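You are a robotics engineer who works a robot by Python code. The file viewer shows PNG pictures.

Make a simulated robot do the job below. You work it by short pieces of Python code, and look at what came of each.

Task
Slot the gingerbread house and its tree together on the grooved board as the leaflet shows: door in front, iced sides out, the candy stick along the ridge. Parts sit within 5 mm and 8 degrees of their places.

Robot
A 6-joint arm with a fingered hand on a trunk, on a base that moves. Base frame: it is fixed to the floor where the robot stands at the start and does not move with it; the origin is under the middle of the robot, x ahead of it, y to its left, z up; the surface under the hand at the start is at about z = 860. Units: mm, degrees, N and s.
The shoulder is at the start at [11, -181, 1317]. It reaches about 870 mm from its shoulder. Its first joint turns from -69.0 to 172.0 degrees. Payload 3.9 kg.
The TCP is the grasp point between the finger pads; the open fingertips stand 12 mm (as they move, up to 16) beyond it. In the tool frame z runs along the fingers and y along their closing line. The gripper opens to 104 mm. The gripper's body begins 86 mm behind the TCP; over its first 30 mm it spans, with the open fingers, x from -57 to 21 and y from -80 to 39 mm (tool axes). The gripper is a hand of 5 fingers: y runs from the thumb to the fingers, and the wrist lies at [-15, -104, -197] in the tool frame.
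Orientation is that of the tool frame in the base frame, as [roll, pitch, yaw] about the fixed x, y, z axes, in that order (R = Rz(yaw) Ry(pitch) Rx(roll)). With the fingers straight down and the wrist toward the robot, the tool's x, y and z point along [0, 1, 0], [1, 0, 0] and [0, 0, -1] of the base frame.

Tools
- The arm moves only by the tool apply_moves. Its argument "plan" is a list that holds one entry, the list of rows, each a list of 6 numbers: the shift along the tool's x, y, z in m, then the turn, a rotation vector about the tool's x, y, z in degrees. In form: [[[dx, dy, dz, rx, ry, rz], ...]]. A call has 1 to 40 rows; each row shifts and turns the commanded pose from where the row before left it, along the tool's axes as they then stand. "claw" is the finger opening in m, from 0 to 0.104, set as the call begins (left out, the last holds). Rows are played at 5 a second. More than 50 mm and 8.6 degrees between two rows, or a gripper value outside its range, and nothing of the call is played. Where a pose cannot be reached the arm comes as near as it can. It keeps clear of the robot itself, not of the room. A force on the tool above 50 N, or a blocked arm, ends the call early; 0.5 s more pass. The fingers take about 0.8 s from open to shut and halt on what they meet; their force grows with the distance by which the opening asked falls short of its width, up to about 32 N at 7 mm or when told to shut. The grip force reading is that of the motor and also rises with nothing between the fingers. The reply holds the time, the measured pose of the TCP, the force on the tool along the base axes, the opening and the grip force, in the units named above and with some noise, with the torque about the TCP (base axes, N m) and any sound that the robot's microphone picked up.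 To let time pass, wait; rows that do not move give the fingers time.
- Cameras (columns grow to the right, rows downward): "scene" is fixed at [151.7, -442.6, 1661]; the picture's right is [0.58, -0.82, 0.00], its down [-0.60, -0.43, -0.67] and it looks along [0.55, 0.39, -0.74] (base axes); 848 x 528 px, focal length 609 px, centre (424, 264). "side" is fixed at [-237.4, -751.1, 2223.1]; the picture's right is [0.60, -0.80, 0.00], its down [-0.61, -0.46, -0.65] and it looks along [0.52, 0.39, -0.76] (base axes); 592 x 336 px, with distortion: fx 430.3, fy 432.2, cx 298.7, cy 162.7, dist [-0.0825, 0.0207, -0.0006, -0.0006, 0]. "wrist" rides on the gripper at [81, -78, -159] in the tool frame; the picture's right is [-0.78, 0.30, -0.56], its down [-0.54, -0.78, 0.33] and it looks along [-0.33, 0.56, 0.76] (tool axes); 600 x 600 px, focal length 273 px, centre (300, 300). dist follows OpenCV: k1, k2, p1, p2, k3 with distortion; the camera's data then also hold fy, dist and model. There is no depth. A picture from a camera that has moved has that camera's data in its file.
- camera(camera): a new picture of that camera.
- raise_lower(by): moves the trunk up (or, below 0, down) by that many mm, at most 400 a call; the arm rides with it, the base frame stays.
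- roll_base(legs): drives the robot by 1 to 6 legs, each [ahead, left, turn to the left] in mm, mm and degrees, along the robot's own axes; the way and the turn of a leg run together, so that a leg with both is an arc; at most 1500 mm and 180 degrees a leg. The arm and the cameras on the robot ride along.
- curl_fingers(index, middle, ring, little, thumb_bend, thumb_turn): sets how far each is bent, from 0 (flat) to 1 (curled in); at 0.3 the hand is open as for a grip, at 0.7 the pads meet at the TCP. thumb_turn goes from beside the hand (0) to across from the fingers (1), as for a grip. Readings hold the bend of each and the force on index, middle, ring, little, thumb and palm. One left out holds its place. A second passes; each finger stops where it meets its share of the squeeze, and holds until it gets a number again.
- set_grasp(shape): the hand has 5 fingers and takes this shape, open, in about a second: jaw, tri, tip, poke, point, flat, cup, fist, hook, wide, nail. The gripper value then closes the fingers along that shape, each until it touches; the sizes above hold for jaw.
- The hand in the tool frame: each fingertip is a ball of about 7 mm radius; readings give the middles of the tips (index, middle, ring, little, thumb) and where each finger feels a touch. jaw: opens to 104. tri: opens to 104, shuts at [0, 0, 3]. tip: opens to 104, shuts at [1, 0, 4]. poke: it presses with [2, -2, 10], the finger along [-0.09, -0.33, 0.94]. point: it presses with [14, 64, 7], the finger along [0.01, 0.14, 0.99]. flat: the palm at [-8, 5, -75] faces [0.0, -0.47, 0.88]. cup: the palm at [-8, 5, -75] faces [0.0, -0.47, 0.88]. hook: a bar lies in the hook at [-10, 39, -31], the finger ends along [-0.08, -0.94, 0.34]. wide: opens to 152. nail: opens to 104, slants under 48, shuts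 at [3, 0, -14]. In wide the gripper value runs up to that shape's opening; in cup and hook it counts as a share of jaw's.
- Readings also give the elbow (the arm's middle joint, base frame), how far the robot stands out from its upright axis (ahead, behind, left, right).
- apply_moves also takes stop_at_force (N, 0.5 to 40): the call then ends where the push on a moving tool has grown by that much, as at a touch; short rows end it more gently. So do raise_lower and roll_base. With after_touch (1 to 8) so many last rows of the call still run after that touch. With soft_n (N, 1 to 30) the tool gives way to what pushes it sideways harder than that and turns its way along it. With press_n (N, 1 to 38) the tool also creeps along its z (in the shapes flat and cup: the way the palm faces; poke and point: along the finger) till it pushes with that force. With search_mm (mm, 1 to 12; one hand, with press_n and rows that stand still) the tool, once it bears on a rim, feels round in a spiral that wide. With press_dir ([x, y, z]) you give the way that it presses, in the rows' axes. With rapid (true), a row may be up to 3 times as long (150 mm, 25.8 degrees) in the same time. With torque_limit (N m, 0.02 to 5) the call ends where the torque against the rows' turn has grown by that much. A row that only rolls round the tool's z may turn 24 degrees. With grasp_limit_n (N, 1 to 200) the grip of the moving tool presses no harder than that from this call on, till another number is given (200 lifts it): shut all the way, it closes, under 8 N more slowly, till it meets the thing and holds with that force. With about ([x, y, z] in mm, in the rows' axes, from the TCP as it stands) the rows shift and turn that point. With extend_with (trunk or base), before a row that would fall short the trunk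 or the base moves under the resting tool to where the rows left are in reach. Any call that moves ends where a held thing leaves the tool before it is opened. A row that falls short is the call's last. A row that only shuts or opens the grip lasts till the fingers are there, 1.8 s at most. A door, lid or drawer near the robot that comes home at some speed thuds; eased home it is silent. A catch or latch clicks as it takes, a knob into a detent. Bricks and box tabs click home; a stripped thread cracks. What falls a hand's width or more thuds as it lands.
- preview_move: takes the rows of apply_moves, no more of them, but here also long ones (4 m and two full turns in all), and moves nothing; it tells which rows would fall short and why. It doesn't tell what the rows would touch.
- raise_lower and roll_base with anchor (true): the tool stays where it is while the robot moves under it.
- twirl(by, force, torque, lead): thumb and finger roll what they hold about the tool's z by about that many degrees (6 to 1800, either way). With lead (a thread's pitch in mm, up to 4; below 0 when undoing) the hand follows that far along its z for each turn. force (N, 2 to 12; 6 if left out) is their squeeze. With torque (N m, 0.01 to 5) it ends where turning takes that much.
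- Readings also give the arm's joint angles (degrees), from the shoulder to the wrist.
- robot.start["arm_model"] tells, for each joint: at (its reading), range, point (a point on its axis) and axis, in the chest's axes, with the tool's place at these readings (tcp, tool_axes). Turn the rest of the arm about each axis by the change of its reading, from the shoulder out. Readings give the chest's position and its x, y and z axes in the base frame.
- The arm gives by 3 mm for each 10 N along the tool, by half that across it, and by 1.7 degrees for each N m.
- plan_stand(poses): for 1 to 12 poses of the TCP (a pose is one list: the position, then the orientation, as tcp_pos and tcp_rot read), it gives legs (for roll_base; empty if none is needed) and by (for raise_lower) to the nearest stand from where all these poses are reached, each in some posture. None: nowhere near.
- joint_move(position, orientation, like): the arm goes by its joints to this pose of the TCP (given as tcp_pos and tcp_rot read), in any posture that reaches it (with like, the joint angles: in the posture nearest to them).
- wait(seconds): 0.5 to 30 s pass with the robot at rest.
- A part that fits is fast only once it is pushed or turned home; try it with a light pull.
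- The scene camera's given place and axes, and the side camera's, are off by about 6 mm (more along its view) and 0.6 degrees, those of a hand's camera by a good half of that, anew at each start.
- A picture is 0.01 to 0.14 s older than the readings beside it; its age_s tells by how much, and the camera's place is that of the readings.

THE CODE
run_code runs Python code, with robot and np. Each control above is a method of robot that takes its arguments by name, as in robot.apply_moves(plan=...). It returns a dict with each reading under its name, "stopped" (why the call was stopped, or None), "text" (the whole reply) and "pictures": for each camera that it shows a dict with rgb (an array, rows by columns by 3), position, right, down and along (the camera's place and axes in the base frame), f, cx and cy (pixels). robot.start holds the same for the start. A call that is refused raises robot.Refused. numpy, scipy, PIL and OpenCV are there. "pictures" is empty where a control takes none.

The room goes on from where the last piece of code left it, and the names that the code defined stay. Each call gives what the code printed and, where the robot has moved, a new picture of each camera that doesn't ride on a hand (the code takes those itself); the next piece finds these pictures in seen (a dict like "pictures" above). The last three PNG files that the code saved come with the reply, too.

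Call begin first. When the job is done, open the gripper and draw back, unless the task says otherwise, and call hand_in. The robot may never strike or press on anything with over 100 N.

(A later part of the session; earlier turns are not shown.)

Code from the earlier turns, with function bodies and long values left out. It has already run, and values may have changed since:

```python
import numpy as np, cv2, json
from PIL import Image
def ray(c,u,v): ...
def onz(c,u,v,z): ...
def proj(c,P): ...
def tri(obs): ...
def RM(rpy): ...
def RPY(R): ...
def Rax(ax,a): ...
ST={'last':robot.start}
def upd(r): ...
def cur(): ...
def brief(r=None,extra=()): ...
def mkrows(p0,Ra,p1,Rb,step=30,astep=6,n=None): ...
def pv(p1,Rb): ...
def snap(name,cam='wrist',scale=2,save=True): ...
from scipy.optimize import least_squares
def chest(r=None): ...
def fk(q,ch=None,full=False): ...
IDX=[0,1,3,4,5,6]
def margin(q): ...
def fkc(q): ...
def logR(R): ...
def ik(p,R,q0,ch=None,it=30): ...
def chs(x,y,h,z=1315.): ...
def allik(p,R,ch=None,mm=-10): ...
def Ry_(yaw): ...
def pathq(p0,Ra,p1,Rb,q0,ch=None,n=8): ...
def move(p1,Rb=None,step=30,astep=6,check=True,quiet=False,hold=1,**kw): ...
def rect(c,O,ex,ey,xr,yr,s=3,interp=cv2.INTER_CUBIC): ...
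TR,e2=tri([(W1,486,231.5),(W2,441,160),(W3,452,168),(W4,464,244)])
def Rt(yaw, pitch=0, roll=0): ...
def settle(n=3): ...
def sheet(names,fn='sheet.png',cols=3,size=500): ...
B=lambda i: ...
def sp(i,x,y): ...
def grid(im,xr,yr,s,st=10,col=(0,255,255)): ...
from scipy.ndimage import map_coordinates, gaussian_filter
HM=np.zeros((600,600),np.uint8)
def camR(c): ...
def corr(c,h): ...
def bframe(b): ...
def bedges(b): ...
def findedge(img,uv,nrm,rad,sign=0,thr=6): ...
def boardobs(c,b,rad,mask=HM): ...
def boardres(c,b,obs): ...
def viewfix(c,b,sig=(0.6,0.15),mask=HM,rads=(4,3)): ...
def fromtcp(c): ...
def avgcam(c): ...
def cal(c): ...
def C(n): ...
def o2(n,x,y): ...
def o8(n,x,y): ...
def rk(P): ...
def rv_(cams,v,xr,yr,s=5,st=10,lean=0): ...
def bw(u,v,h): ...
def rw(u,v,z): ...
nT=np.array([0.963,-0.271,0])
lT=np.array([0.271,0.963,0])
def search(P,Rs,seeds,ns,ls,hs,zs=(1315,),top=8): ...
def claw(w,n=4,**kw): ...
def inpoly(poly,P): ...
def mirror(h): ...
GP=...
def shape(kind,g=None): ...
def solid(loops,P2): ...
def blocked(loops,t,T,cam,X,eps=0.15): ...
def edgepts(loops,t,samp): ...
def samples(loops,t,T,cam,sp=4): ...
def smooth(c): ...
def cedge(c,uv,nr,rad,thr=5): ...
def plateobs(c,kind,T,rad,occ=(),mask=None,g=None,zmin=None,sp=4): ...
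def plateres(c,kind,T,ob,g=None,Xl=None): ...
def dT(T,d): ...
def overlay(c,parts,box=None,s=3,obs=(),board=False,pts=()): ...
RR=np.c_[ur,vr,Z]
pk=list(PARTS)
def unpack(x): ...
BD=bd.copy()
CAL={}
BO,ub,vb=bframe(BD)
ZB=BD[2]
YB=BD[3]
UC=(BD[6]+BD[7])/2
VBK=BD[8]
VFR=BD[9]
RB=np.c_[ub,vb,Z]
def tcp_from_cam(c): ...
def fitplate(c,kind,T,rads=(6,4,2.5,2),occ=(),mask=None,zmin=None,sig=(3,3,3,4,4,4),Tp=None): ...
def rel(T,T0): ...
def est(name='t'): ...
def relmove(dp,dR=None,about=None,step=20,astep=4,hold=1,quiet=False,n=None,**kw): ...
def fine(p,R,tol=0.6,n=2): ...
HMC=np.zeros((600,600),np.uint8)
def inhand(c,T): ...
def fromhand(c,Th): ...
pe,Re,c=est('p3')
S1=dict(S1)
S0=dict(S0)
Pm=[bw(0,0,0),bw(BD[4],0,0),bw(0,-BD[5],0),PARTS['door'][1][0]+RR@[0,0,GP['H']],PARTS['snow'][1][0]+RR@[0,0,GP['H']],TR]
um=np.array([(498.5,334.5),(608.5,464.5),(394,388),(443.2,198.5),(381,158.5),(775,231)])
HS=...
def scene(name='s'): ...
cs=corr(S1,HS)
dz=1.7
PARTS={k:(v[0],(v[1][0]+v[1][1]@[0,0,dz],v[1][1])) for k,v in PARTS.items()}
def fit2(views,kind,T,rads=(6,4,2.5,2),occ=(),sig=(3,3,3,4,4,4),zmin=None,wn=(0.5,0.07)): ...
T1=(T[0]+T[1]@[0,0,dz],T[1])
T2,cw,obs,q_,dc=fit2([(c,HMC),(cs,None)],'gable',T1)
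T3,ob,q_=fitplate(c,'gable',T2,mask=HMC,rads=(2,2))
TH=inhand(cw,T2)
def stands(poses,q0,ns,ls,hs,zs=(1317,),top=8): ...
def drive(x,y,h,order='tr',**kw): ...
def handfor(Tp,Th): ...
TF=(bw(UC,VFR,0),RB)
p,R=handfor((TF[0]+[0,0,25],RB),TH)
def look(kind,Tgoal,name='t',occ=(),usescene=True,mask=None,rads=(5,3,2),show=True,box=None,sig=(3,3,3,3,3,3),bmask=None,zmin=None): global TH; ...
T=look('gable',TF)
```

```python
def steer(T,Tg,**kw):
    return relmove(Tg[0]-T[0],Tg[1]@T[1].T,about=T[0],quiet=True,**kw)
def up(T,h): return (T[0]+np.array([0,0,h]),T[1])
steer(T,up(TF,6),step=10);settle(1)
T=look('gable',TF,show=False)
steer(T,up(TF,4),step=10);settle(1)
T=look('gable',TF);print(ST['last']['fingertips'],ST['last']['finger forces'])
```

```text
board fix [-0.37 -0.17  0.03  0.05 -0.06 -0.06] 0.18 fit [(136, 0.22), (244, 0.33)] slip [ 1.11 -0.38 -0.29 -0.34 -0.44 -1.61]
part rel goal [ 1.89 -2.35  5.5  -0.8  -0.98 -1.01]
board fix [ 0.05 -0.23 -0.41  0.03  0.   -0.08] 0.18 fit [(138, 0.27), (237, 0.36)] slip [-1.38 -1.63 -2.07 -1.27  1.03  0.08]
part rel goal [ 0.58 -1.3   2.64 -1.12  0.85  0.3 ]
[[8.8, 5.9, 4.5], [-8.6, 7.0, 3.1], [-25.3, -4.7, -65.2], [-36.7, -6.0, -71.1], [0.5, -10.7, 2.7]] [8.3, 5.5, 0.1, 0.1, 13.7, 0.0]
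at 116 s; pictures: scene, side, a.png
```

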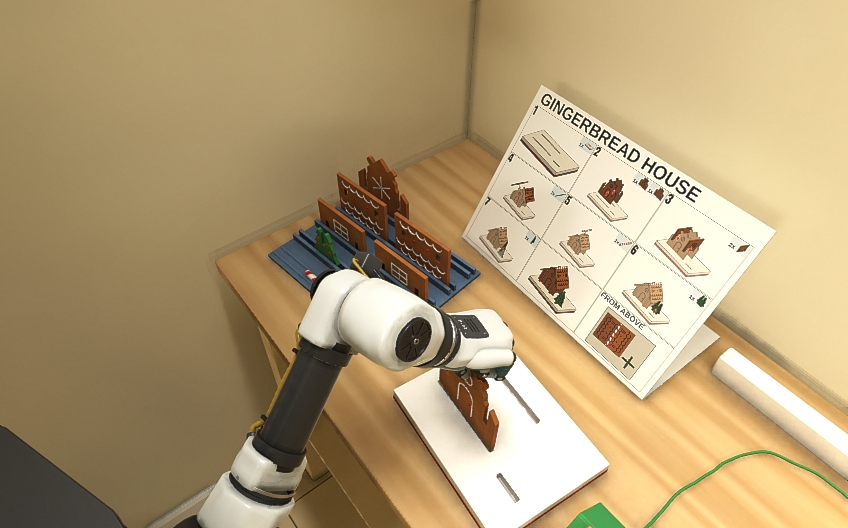

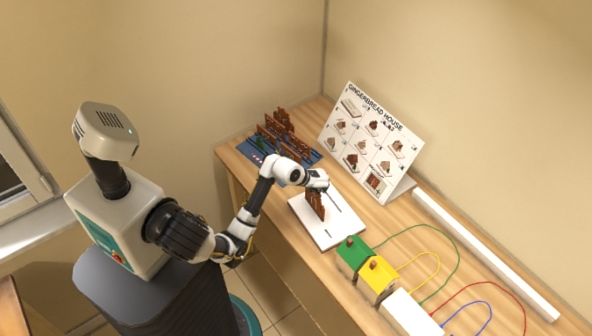

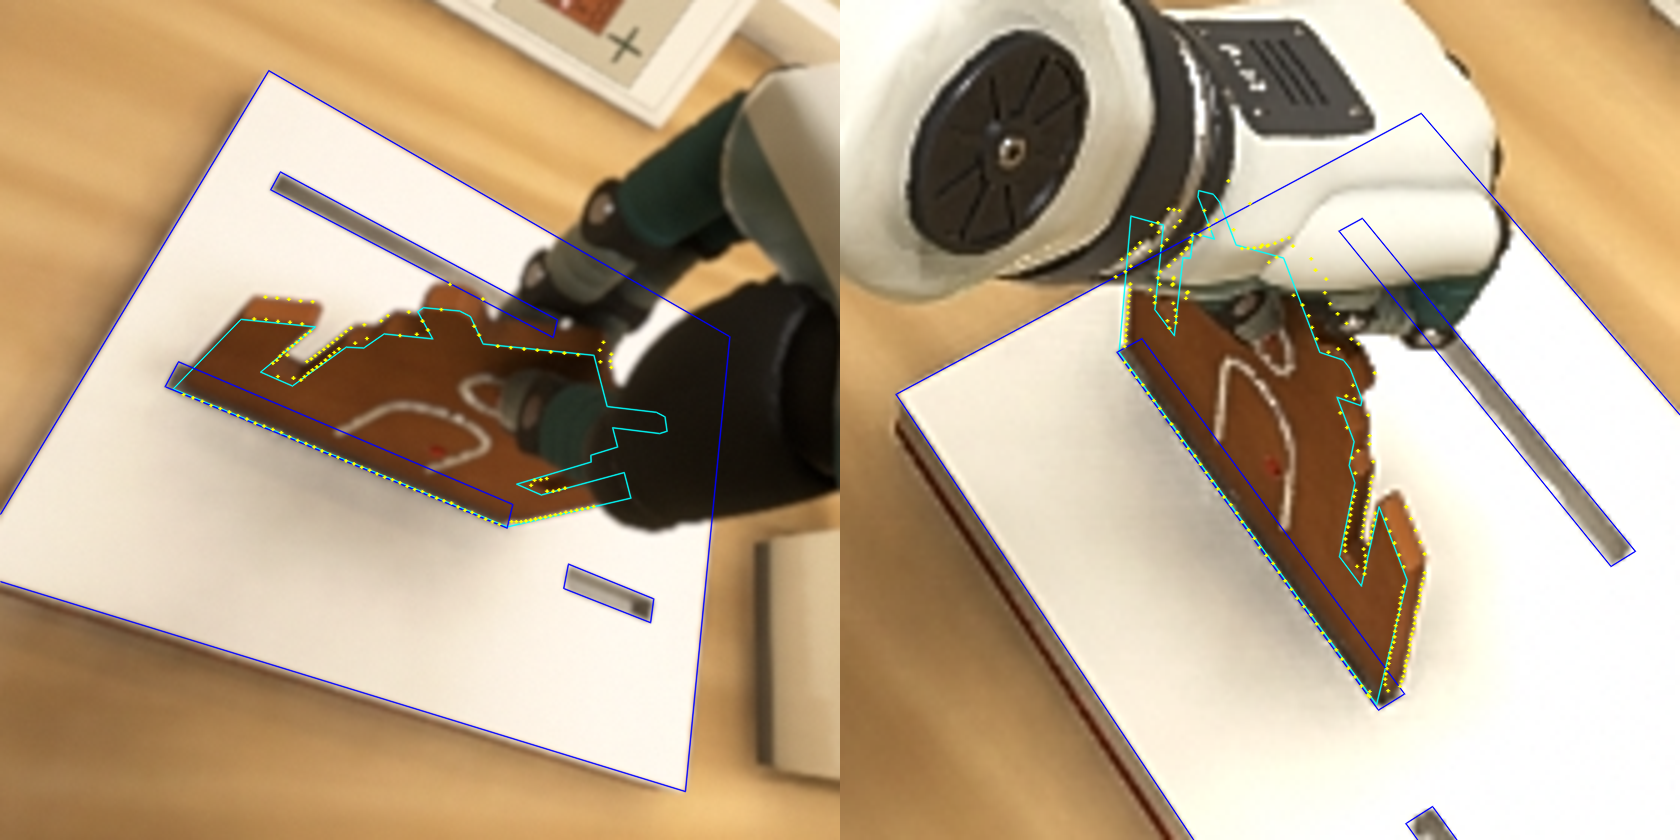

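```python
from scipy.ndimage import maximum_filter
def ridge(c,uv,nr,rad,thr=18):
    ts=np.arange(-rad-4,rad+4.01,.25);P=uv[:,None,:]+ts[None,:,None]*nr[:,None,:];im=smooth(c)[2]
    val=map_coordinates(im,[P[...,1],P[...,0]],order=1,mode='nearest')
    cen=val[:,14:-14]-np.maximum(val[:,:-28],val[:,28:]);tt=ts[14:-14]
    sc=np.clip(cen,0,None)*np.exp(-0.5*(tt/(0.8*rad))**2);k=sc.argmax(1);ok=cen[np.arange(len(k)),k]>thr;t=np.zeros(len(k))
    for i in np.where(ok)[0]:
        v=val[i,k[i]:k[i]+29];w_=np.clip(v-(v.max()+max(v[0],v[-1]))/2,0,None);t[i]=(w_*ts[k[i]:k[i]+29]).sum()/w_.sum()
    return uv+t[:,None]*nr,ok
ICE={};IH=0.5
def icemodel(c,kind,T,occ=(),mask=None,s=2,ih=None):
    ih=IH if ih is None else ih
    O=T[0]-T[1][:,1]*(3.5+ih);xr=(-66,66);yr=(0,140);im=rect(c,O,T[1][:,0],T[1][:,2],xr,yr,s)[...,2].astype(float)
    sg=1.3*s;Hxx=gaussian_filter(im,sg,order=(0,2));Hyy=gaussian_filter(im,sg,order=(2,0));Hxy=gaussian_filter(im,sg,order=(1,1))
    dd=np.sqrt((Hxx-Hyy)**2+4*Hxy**2);l1=(Hxx+Hyy-dd)/2;l2=(Hxx+Hyy+dd)/2;ang=0.5*np.arctan2(2*Hxy,Hxx-Hyy)
    st=-l1*sg*sg;cand=np.argwhere((st>7)&(np.abs(l2)<0.35*np.abs(l1))&(st>0.8*maximum_filter(st,5)));cand=cand[np.argsort(-st[tuple(cand.T)])];keep=[]
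    loops=shape(kind)
    for y,x in cand:
        p=np.array([xr[0]+x/s,yr[1]-y/s])
        if any(np.linalg.norm(p-k[0])<2.5 for k in keep): continue
        if not solid(loops,p+np.array([[0,0],[5,0],[-5,0],[0,6],[0,-5]])).all(): continue
        keep.append((p,np.array([np.cos(ang[y,x]),-np.sin(ang[y,x])])))
    Xl=np.array([[p[0],-3.5-ih,p[1]] for p,_ in keep]);D=np.array([[d[0],0,d[1]] for _,d in keep])
    idx,m,nr=iceobs(c,(Xl,D),T,2,occ,mask)
    out=[]
    for mm in m:
        p,d=ray(c,*mm);n=T[1][:,1];X=p+d*((O-p)@n)/(d@n);out.append((X-T[0])@T[1])
    return np.array(out),D[idx]
def iceobs(c,ice,T,rad,occ=(),mask=None):
    Xl,D=ice;X=T[0]+Xl@T[1].T;uv=proj(c,X);H,Wi=c['rgb'].shape[:2]
    ok=(uv[:,0]>8)&(uv[:,0]<Wi-8)&(uv[:,1]>8)&(uv[:,1]<H-8)&(((c['position']-T[0])@T[1])[1]<-15)
    if mask is not None: ok&=mask[np.clip(uv[:,1].astype(int),0,H-1),np.clip(uv[:,0].astype(int),0,Wi-1)]==0
    for k2,T2 in occ: ok&=~blocked(shape(k2),7,T2,c['position'],X)
    d=proj(c,X+0.5*D@T[1].T)-uv;d/=np.linalg.norm(d,axis=1)[:,None]+1e-9;nr=np.stack([d[:,1],-d[:,0]],1);idx=np.where(ok)[0]
    if len(idx)==0: return idx,np.zeros((0,2)),np.zeros((0,2))
    m,k=ridge(c,uv[idx],nr[idx],rad);return idx[k],m[k],nr[idx[k]]
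def iceres(c,ice,T,ob): return ((proj(c,T[0]+ice[0][ob[0]]@T[1].T)-ob[1])*ob[2]).sum(1) if len(ob[0]) else np.zeros(0)
oth=lambda k:[PARTS[j] for j in pk if j!=k]
for ih in (0,0.6,1.2):
    ice=icemodel(C('r1'),*PARTS['door'],oth('door'),HM,ih=ih);out=[]
    for n in ('w2','w4','r0','r2','r6','p0','b1'):
        ob=iceobs(C(n),ice,PARTS['door'][1],2.5,oth('door'),HM if n!='p0' else HMC);r_=iceres(C(n),ice,PARTS['door'][1],ob);out.append((len(r_),round(float(np.median(np.abs(r_))),2)))
    print(ih,len(ice[0]),out)
ims=[]
for k,n in dict(door='r1',snow='r4',roofR='r0',roofL='r4',wallR='w1',wallL='w1').items():
    ICE[k]=icemodel(C(n),*PARTS[k],oth(k),HM);T_=PARTS[k][1]
    im=rect(C(n),T_[0]-T_[1][:,1]*4,T_[1][:,0],T_[1][:,2],(-66,66),(0,140),4).copy()
    for p,d in zip(*ICE[k]): cv2.line(im,(int((p[0]+66-d[0])*4),int((140-p[2]+d[2])*4)),(int((p[0]+66+d[0])*4),int((140-p[2]-d[2])*4)),(0,0,255),1)
    ims.append(im)
Image.fromarray(np.vstack([np.hstack(ims[:3]),np.hstack(ims[3:])])).save('a.png')
```

```text
0 70 [(44, 0.1), (23, 0.2), (61, 0.06), (48, 0.3), (68, 0.08), (52, 1.22), (38, 0.19)]
0.6 70 [(45, 0.23), (24, 0.19), (61, 0.08), (46, 0.22), (68, 0.07), (52, 0.78), (38, 0.13)]
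1.2 68 [(44, 0.49), (22, 0.52), (60, 0.14), (44, 0.46), (66, 0.18), (51, 0.39), (37, 0.43)]
at 116 s; pictures: a.png
```

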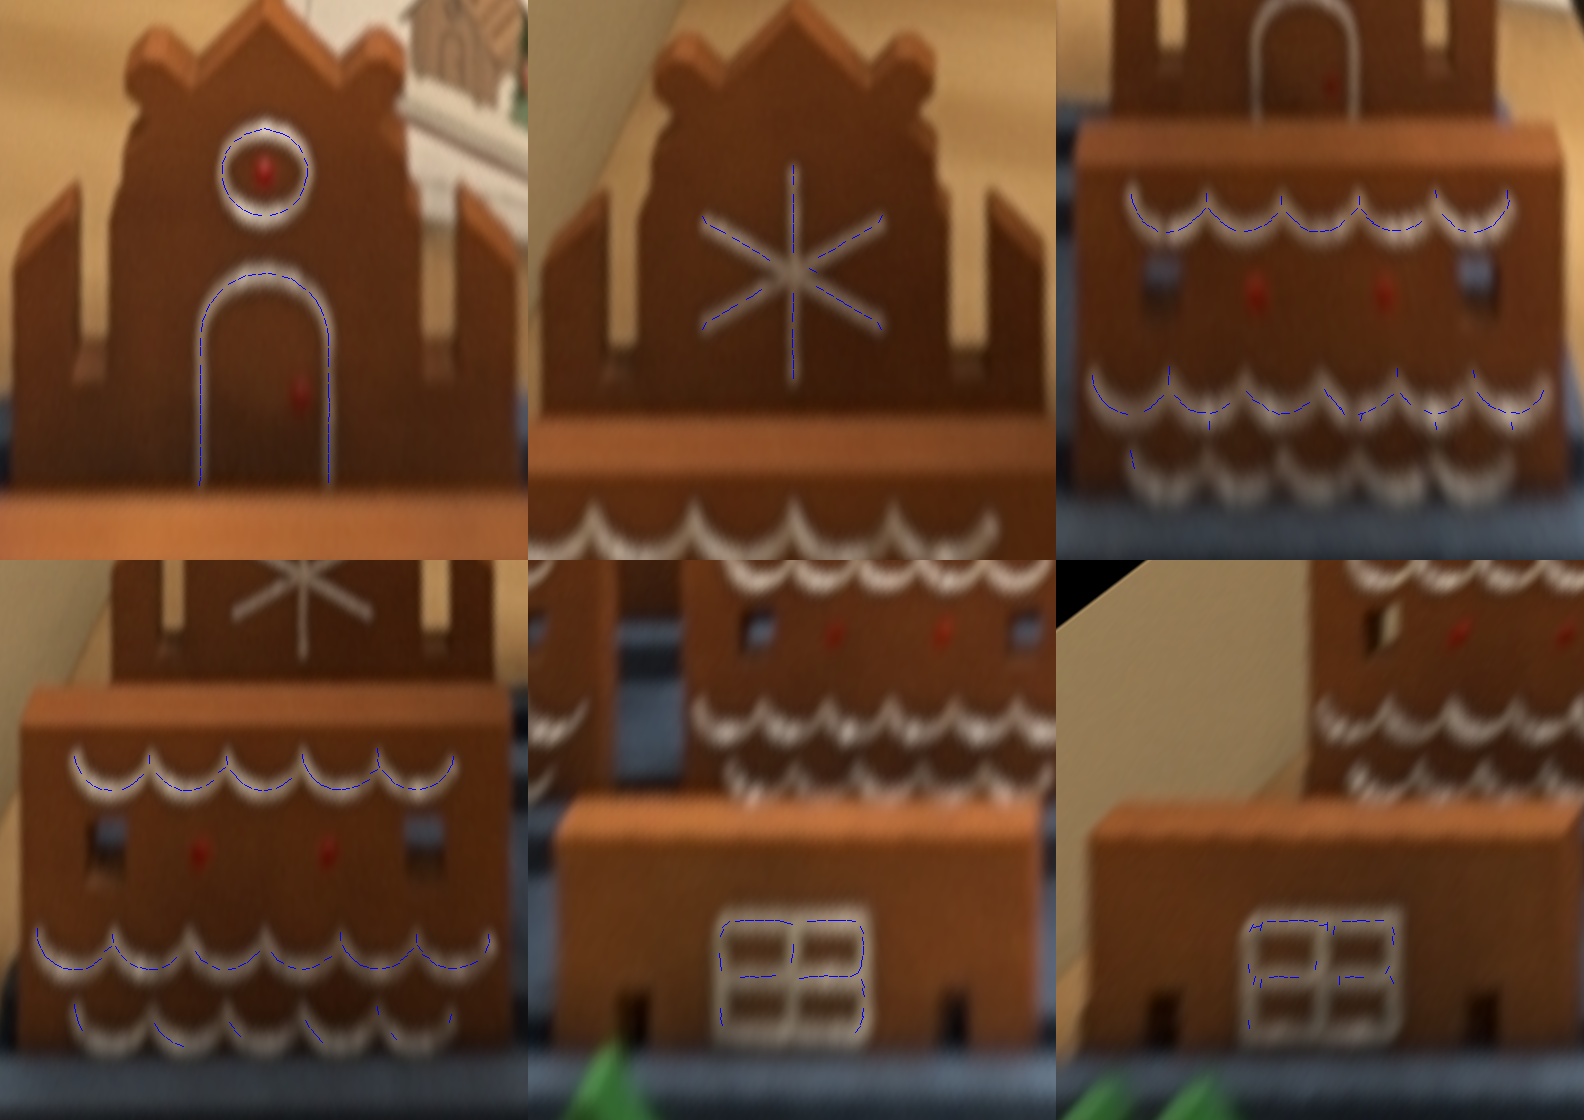

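```python
def armcaps(p=None,R=None,q=None,ch=None):
    if p is None: p,R=cur()
    q=ST['last']['joint angles'] if q is None else q;pts=fk(q,ch,True)[2];t=lambda *a:p+R@np.array(a,float)
    return [(t(0,-10,0),t(5,-35,-45),12),(t(5,-35,-45),t(0,-45,-95),24),(t(8,10,0),t(10,32,-30),11),(t(-9,10,0),t(-9,32,-30),11),(t(10,32,-30),t(10,28,-70),12),(t(-10,32,-30),t(-45,25,-45),14),(t(5,15,-78),t(-42,15,-78),22),(t(-15,5,-85),t(-15,-50,-130),40),(t(-15,-50,-130),t(-15,-104,-197),50),(t(81,-78,-159),t(30,-80,-170),24),(pts[5],pts[4],62),(pts[4],pts[3],55),(pts[3],pts[1],65)]
def armmask(c):
    m=np.zeros(c['rgb'].shape[:2],np.uint8)
    for a,b,r in armcaps():
        for s in np.linspace(0,1,10):
            X=a+(b-a)*s;z=(X-c['position'])@c['along']
            if z>r+10: uv=proj(c,X)[0];cv2.circle(m,(int(uv[0]),int(uv[1])),int(c['f']*r/z+1),1,-1)
    return m
def fit2(views,kind,T,rads=(6,4,2.5,2),occ=(),sig=(3,3,3,4,4,4),zmin=None,wn=(0.5,0.07),ice=None,skip=None):
    d=np.zeros(12);sig=np.r_[sig,[wn[0]]*3,[wn[1]]*3]
    def cams(d): return [corr(views[0][0],d[6:])]+[v[0] for v in views[1:]]
    for v in views: smooth(v[0])
    for rad in rads:
        obs=[plateobs(c,kind,dT(T,d),rad if i==0 else max(2,rad*0.7),occ,views[i][1],zmin=zmin,sp=3) for i,c in enumerate(cams(d))]
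        if skip is not None:
            o2_=[]
            for o in obs:
                k=np.where(~skip(edgepts(shape(kind),GP['t'],o[0])))[0] if len(o[0]) else []
                o2_.append(([o[0][i] for i in k],o[1][k],o[2][k]))
            obs=o2_
        Xl=[edgepts(shape(kind),GP['t'],o[0]) for o in obs]
        io=[iceobs(c,ice,dT(T,d),min(rad,4) if i==0 else 2,occ,views[i][1]) for i,c in enumerate(cams(d))] if ice is not None else []
        d=least_squares(lambda d:np.concatenate([plateres(c,kind,dT(T,d),o,Xl=x)/0.5 for c,o,x in zip(cams(d),obs,Xl)]+[iceres(c,ice,dT(T,d),o)/0.4 for c,o in zip(cams(d),io)]+[d/sig]),d,loss='cauchy',f_scale=1.5).x
    md=lambda r:(len(r),round(float(np.median(np.abs(r))),2) if len(r) else 0)
    q=[md(plateres(c,kind,dT(T,d),o)) for c,o in zip(cams(d),obs)]+[md(iceres(c,ice,dT(T,d),o)) for c,o in zip(cams(d),io)]
    for i,o in enumerate(io): obs[i]=(obs[i][0],np.r_[obs[i][1],o[1]],np.r_[obs[i][2],o[2]])
    return dT(T,d),cams(d)[0],obs,q,d[6:]
HOUSE={}
def partmask(c,parts,m):
    m=m.copy()
    for k2,T2 in parts:
        pl=shape(k2)[0]
        for y in (-3.5,0,3.5):
            X=T2[0]+np.c_[pl[:,0],np.full(len(pl),y),pl[:,1]]@T2[1].T
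            if ((X-c['position'])@c['along']).min()>10: cv2.fillPoly(m,[np.clip(proj(c,X),-5000,5000).astype(np.int32)],1)
    return cv2.dilate(m,np.ones((9,9),np.uint8))
def look(key,Tgoal,name='t',usescene=True,mask=None,rads=(5,3,2),show=True,sig=(3,3,3,3,3,3),zmin=None,skip=None,occ=None):
    global TH
    kind=PARTS[key][0];occ=[v for k,v in HOUSE.items() if k!=key] if occ is None else occ
    mask=HMC if mask is None else mask
    c=cal(snap(name,save=False));smooth(c);T0=fromhand(c,TH)
    try: d,e=viewfix(c,BD,sig=(0.7,0.12),mask=partmask(c,occ+[(kind,T0)],mask))
    except Exception as ex: d,e=np.zeros(6),-1
    c=corr(c,d);T0=fromhand(c,TH);CAL[name]=c
    cs=scene();views=[(c,mask)]+([(cs,armmask(cs))] if usescene else [])
    T,cw,obs,q_,dc=fit2(views,kind,T0,rads,occ,sig=sig,wn=(0.25,0.04),zmin=zmin,ice=ICE.get(key),skip=skip)
    THn=inhand(cw,T);print('board fix',d,round(e,2),'fit',q_,'slip',rel(THn,TH));TH=THn
    print('   part rel goal',rel(T,Tgoal))
    if show:
        uv=proj(cw,T[0]+T[1]@[0,0,45])[0];x0=int(np.clip(uv[0]-140,0,320));y0=int(np.clip(uv[1]-140,0,320))
        a=overlay(cw,[(kind,T)]+list(occ),(x0,y0,x0+280,y0+280),3,obs[:1],board=True)
        uv=proj(cs,T[0]+T[1]@[0,0,45])[0];x0=int(np.clip(uv[0]-84,0,680));y0=int(np.clip(uv[1]-84,0,360))
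        b=overlay(cs,[(kind,T)]+list(occ),(x0,y0,x0+168,y0+168),5,obs[1:],board=True)
        Image.fromarray(np.hstack([a,b])).save('a.png')
    return T
foot=lambda X:X[:,2]<8
T=look('door',TF,skip=foot)
T=look('door',TF,skip=foot,usescene=False,show=False)
```

```text
board fix [ 0.03 -0.22 -0.39  0.03 -0.   -0.07] 0.2 fit [(94, 0.37), (101, 0.24), (55, 0.11), (52, 0.12)] slip [ 0.72  0.77  2.42  1.02 -0.71 -0.09]
   part rel goal [ 0.92 -0.07  4.92 -0.05  0.19  0.21]
board fix [ 0.04 -0.23 -0.4   0.03  0.   -0.08] 0.18 fit [(93, 0.25), (55, 0.1)] slip [-0.41 -0.37  0.09 -0.22  0.25  0.23]
   part rel goal [ 1.06 -0.48  5.12 -0.28  0.41  0.45]
at 116 s; pictures: a.png
```

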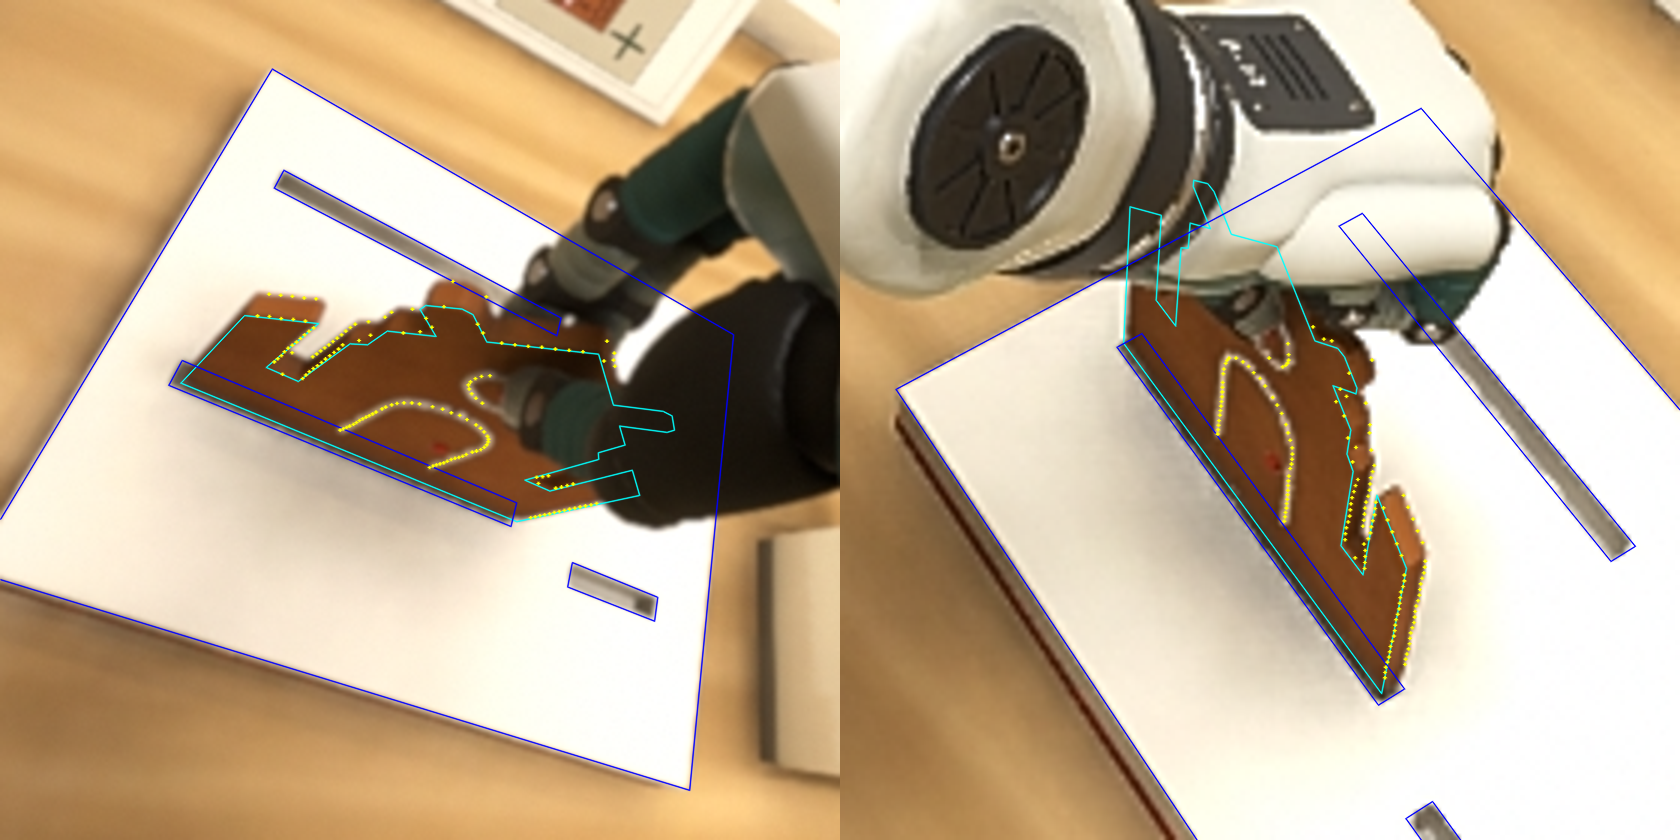

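```python
def F(): 
    r=upd(robot.wait(seconds=0.5));return np.array(r['mean force'])
F0=F();print(F0)
relmove(-0.95*ub+0.2*vb,Rax('z',-0.3),quiet=True)
r=relmove([0,0,-9],step=1,stop_at_force=2.5);print(F())
T=look('door',TF,skip=lambda X:X[:,2]<14)
```

```text
[ 0.    0.11 -0.34]
t 119.3 pos [532.1, -252.0, 995.4] rot [176.2, -1.2, 63.7] F [-0.2, -0.6, -0.3] M [-0.03, 0.05, 0.03] w 0.7 g 13.8 ff [8.9, 5.0, 0.1, 0.0, 14.2, 0.1] stop None
[-0.5  -0.45  0.13]
board fix [-0.19 -0.23 -0.16  0.04 -0.03  0.  ] 0.27 fit [(92, 0.41), (94, 0.28), (55, 0.15), (52, 0.09)] slip [-1.1   0.33 -0.15  0.35  0.43  1.1 ]
   part rel goal [-1.96 -0.25 -3.3  -0.04  0.88  1.05]
at 120 s; pictures: scene, side, a.png
```

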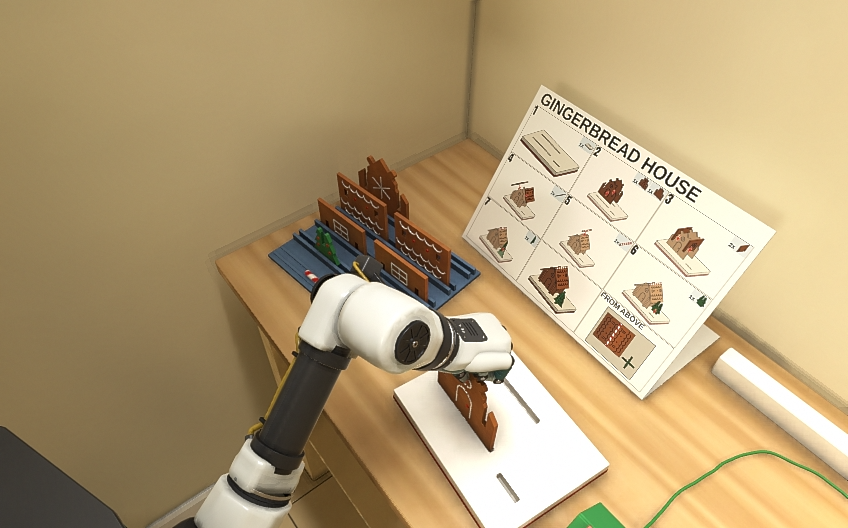

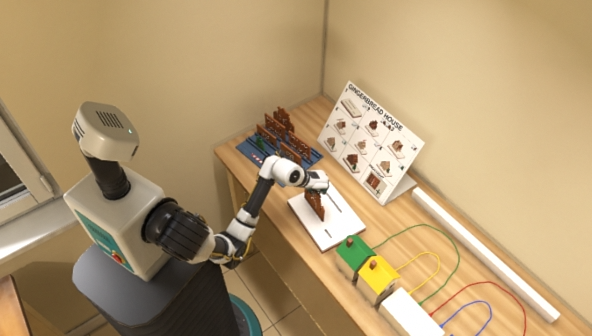

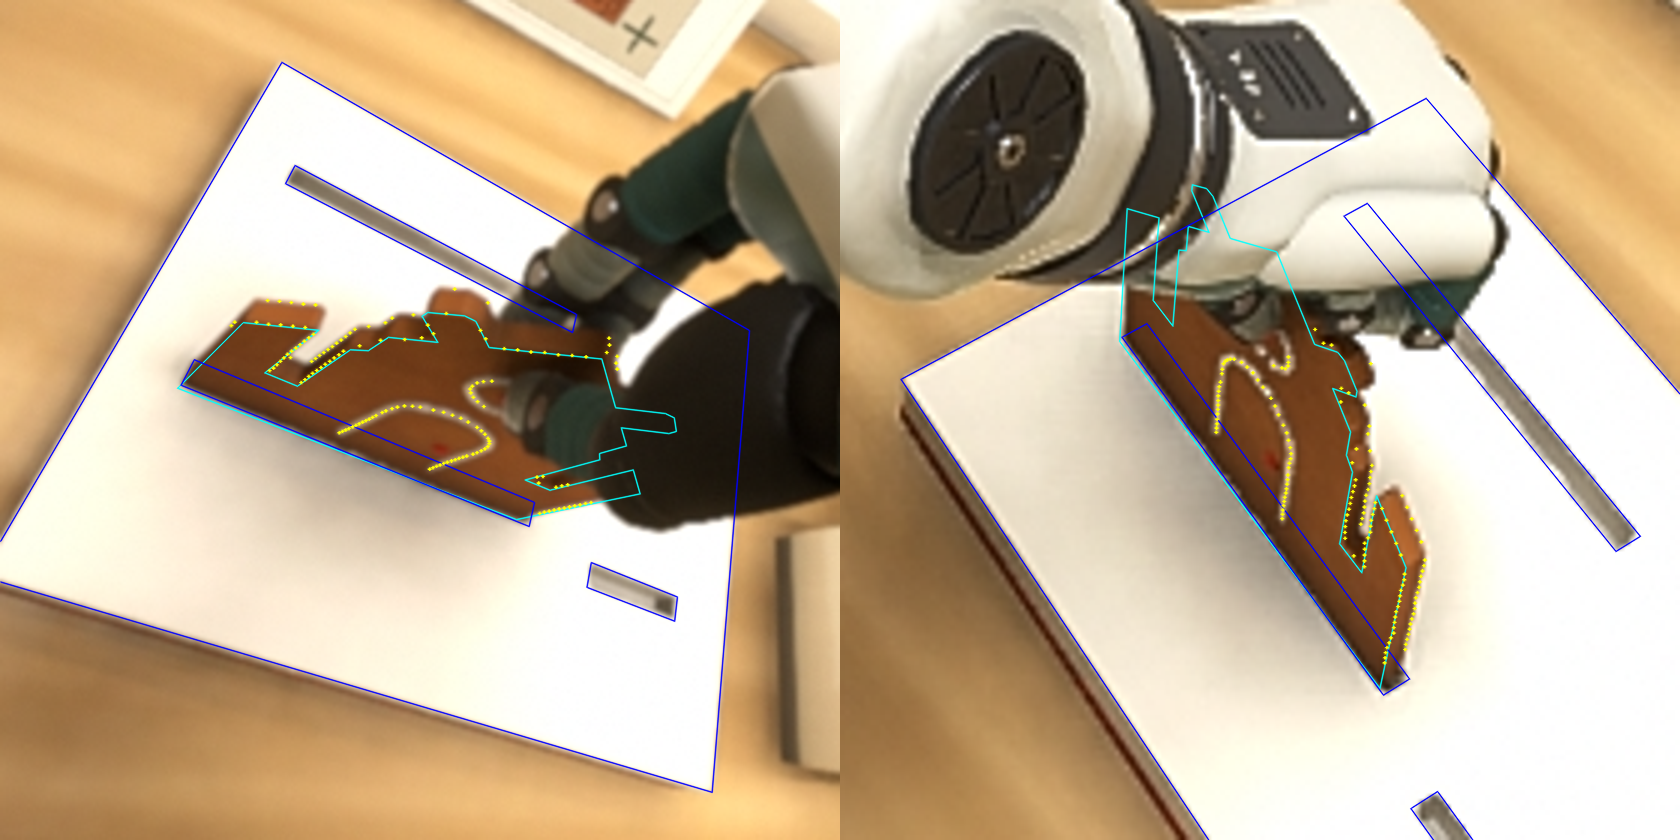

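```python
relmove(1.0*ub,Rax('z',-0.4),quiet=True)
r=relmove([0,0,-12],step=1,stop_at_force=3);print(F())
T=look('door',TF,skip=lambda X:X[:,2]<18)
```

```text
t 123.4 pos [531.1, -251.8, 984.8] rot [176.3, -1.3, 63.3] F [0.3, 1.0, 1.8] M [-0.02, -0.01, 0.05] w 0.7 g 13.9 ff [8.9, 5.5, 0.0, 0.0, 14.1, 0.0] stop None
[0.35 0.85 1.93]
board fix [-0.15  0.01 -0.22  0.   -0.02 -0.11] 0.16 fit [(84, 0.42), (93, 0.25), (50, 0.1), (41, 0.12)] slip [ 0.68  0.66  0.31  0.48 -0.7  -0.56]
   part rel goal [  0.    -0.03 -14.79   0.39   0.29  -0.02]
at 124 s; pictures: scene, side, a.png
```

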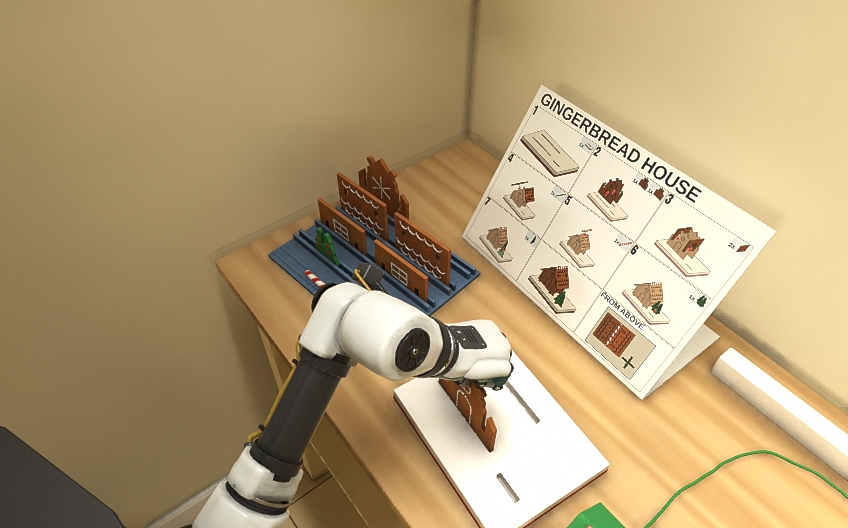

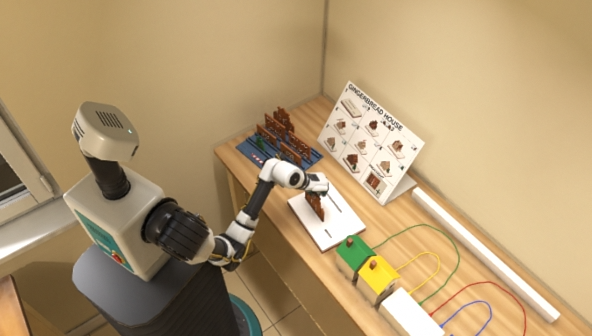

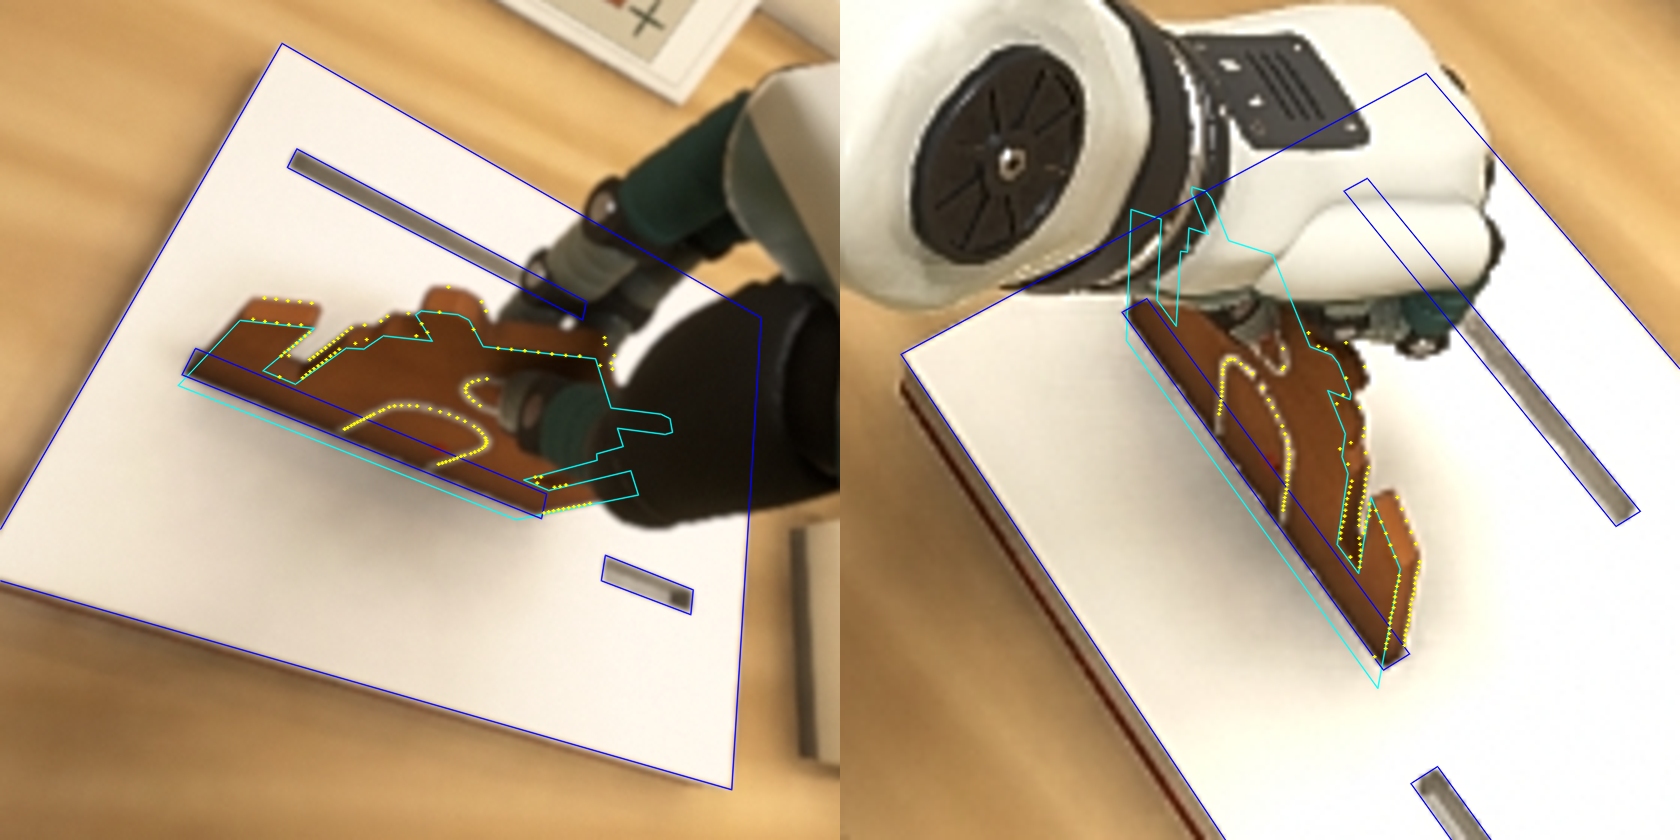

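```python
r=relmove([0,0,-2],step=0.5,stop_at_force=4);print(F())
T=look('door',TF,skip=lambda X:X[:,2]<18,show=False)
for i in range(4):
    f_=F();print(f_)
    if f_[2]<1.0: break
    relmove([0,0,min(f_[2]*0.3,1.5)],quiet=True)
r=claw(0,4,grasp_limit_n=4);brief(r)
r=claw(26,5);brief(r)
relmove([0,0,45],step=10)
def check(keys,name='t',mask=None,rads=(4,3,2),box=None,sbox=(410,260,578,428),sig=(1.5,1.5,1.5,3,1.5,1.5)):
    mask=(HMC|HM) if mask is None else mask
    c=cal(snap(name,save=False));smooth(c)
    d,e=viewfix(c,BD,sig=(0.7,0.12),mask=partmask(c,list(HOUSE.values()),mask));c=corr(c,d);cs=scene();am=armmask(cs);CAL[name]=c;ob1=[];ob2=[]
    for k in keys:
        kind,T=HOUSE[k];occ=[v for j,v in HOUSE.items() if j!=k]
        T,cw,obs,q_,dc=fit2([(c,mask),(cs,am)],kind,T,rads,occ,sig=sig,wn=(0.25,0.04),zmin=ZB+5,ice=ICE.get(k))
        HOUSE[k]=(kind,T);print(k,rel(T,GOAL[k]),q_);ob1.append(obs[0]);ob2.append(obs[1])
    uv=proj(c,np.mean([HOUSE[k][1][0]+HOUSE[k][1][1]@[0,0,45] for k in keys],0))[0];x0=int(np.clip(uv[0]-140,0,320));y0=int(np.clip(uv[1]-140,0,320))
    Image.fromarray(np.hstack([overlay(c,[HOUSE[k] for k in keys],box or (x0,y0,x0+280,y0+280),3,ob1),overlay(cs,[HOUSE[k] for k in keys],sbox,5,ob2)])).save('a.png')
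GD=14.5
GOAL={'door':(bw(UC,VFR,-GD),RB),'snow':(bw(UC,VBK,-GD),Rax('z',180)@RB)}
HOUSE['door']=('gable',GOAL['door'])
settle(1);check(['door'])
```

```text
t 125.0 pos [531.9, -252.9, 984.1] rot [176.1, -1.3, 63.2] F [-0.1, 1.6, 4.8] M [-0.01, 0.04, -0.04] w 0.7 g 13.7 ff [9.3, 5.6, 0.0, 0.1, 14.9, 0.0] stop None
[0.48 1.06 4.63]
board fix [ 0.01  0.32 -0.06 -0.05  0.01 -0.07] 0.2 fit [(82, 0.37), (93, 0.27), (49, 0.11), (39, 0.1)] slip [-0.03 -0.07  0.05 -0.06 -0.05  0.18]
   part rel goal [ -0.11   0.07 -14.91   0.51   0.21   0.13]
[0.62 1.33 5.3 ]
[0.24 0.57 3.82]
[ 0.14 -0.02  2.27]
[ 0.14 -0.36 -0.52]
t 130.5 pos [532.2, -252.7, 984.7] rot [176.2, -1.3, 63.1] F [0.6, 0.5, -1.0] M [0.04, 0.02, -0.03] w 1.7 g 4.4 ff [3.4, 1.6, 0.0, 0.1, 5.0, 0.1] stop None
t 132.5 pos [532.2, -252.8, 984.8] rot [176.2, -1.3, 63.1] F [1.3, -0.7, -0.3] M [-0.01, 0.0, 0.0] w 25.6 g 0.0 ff [0.0, 0.1, 0.1, 0.0, 0.0, 0.1] stop None
t 133.9 pos [532.0, -252.9, 1028.2] rot [176.2, -1.3, 63.2] F [0.3, -0.6, -0.3] M [-0.03, 0.0, 0.01] w 25.6 g 0.0 ff [0.0, 0.0, 0.0, 0.0, 0.1, 0.1] stop None
door [ 0.16  0.63 -0.4   0.21  0.1   0.23] [(94, 0.42), (125, 0.22), (63, 0.1), (62, 0.08)]
at 134 s; pictures: scene, side, a.png
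```

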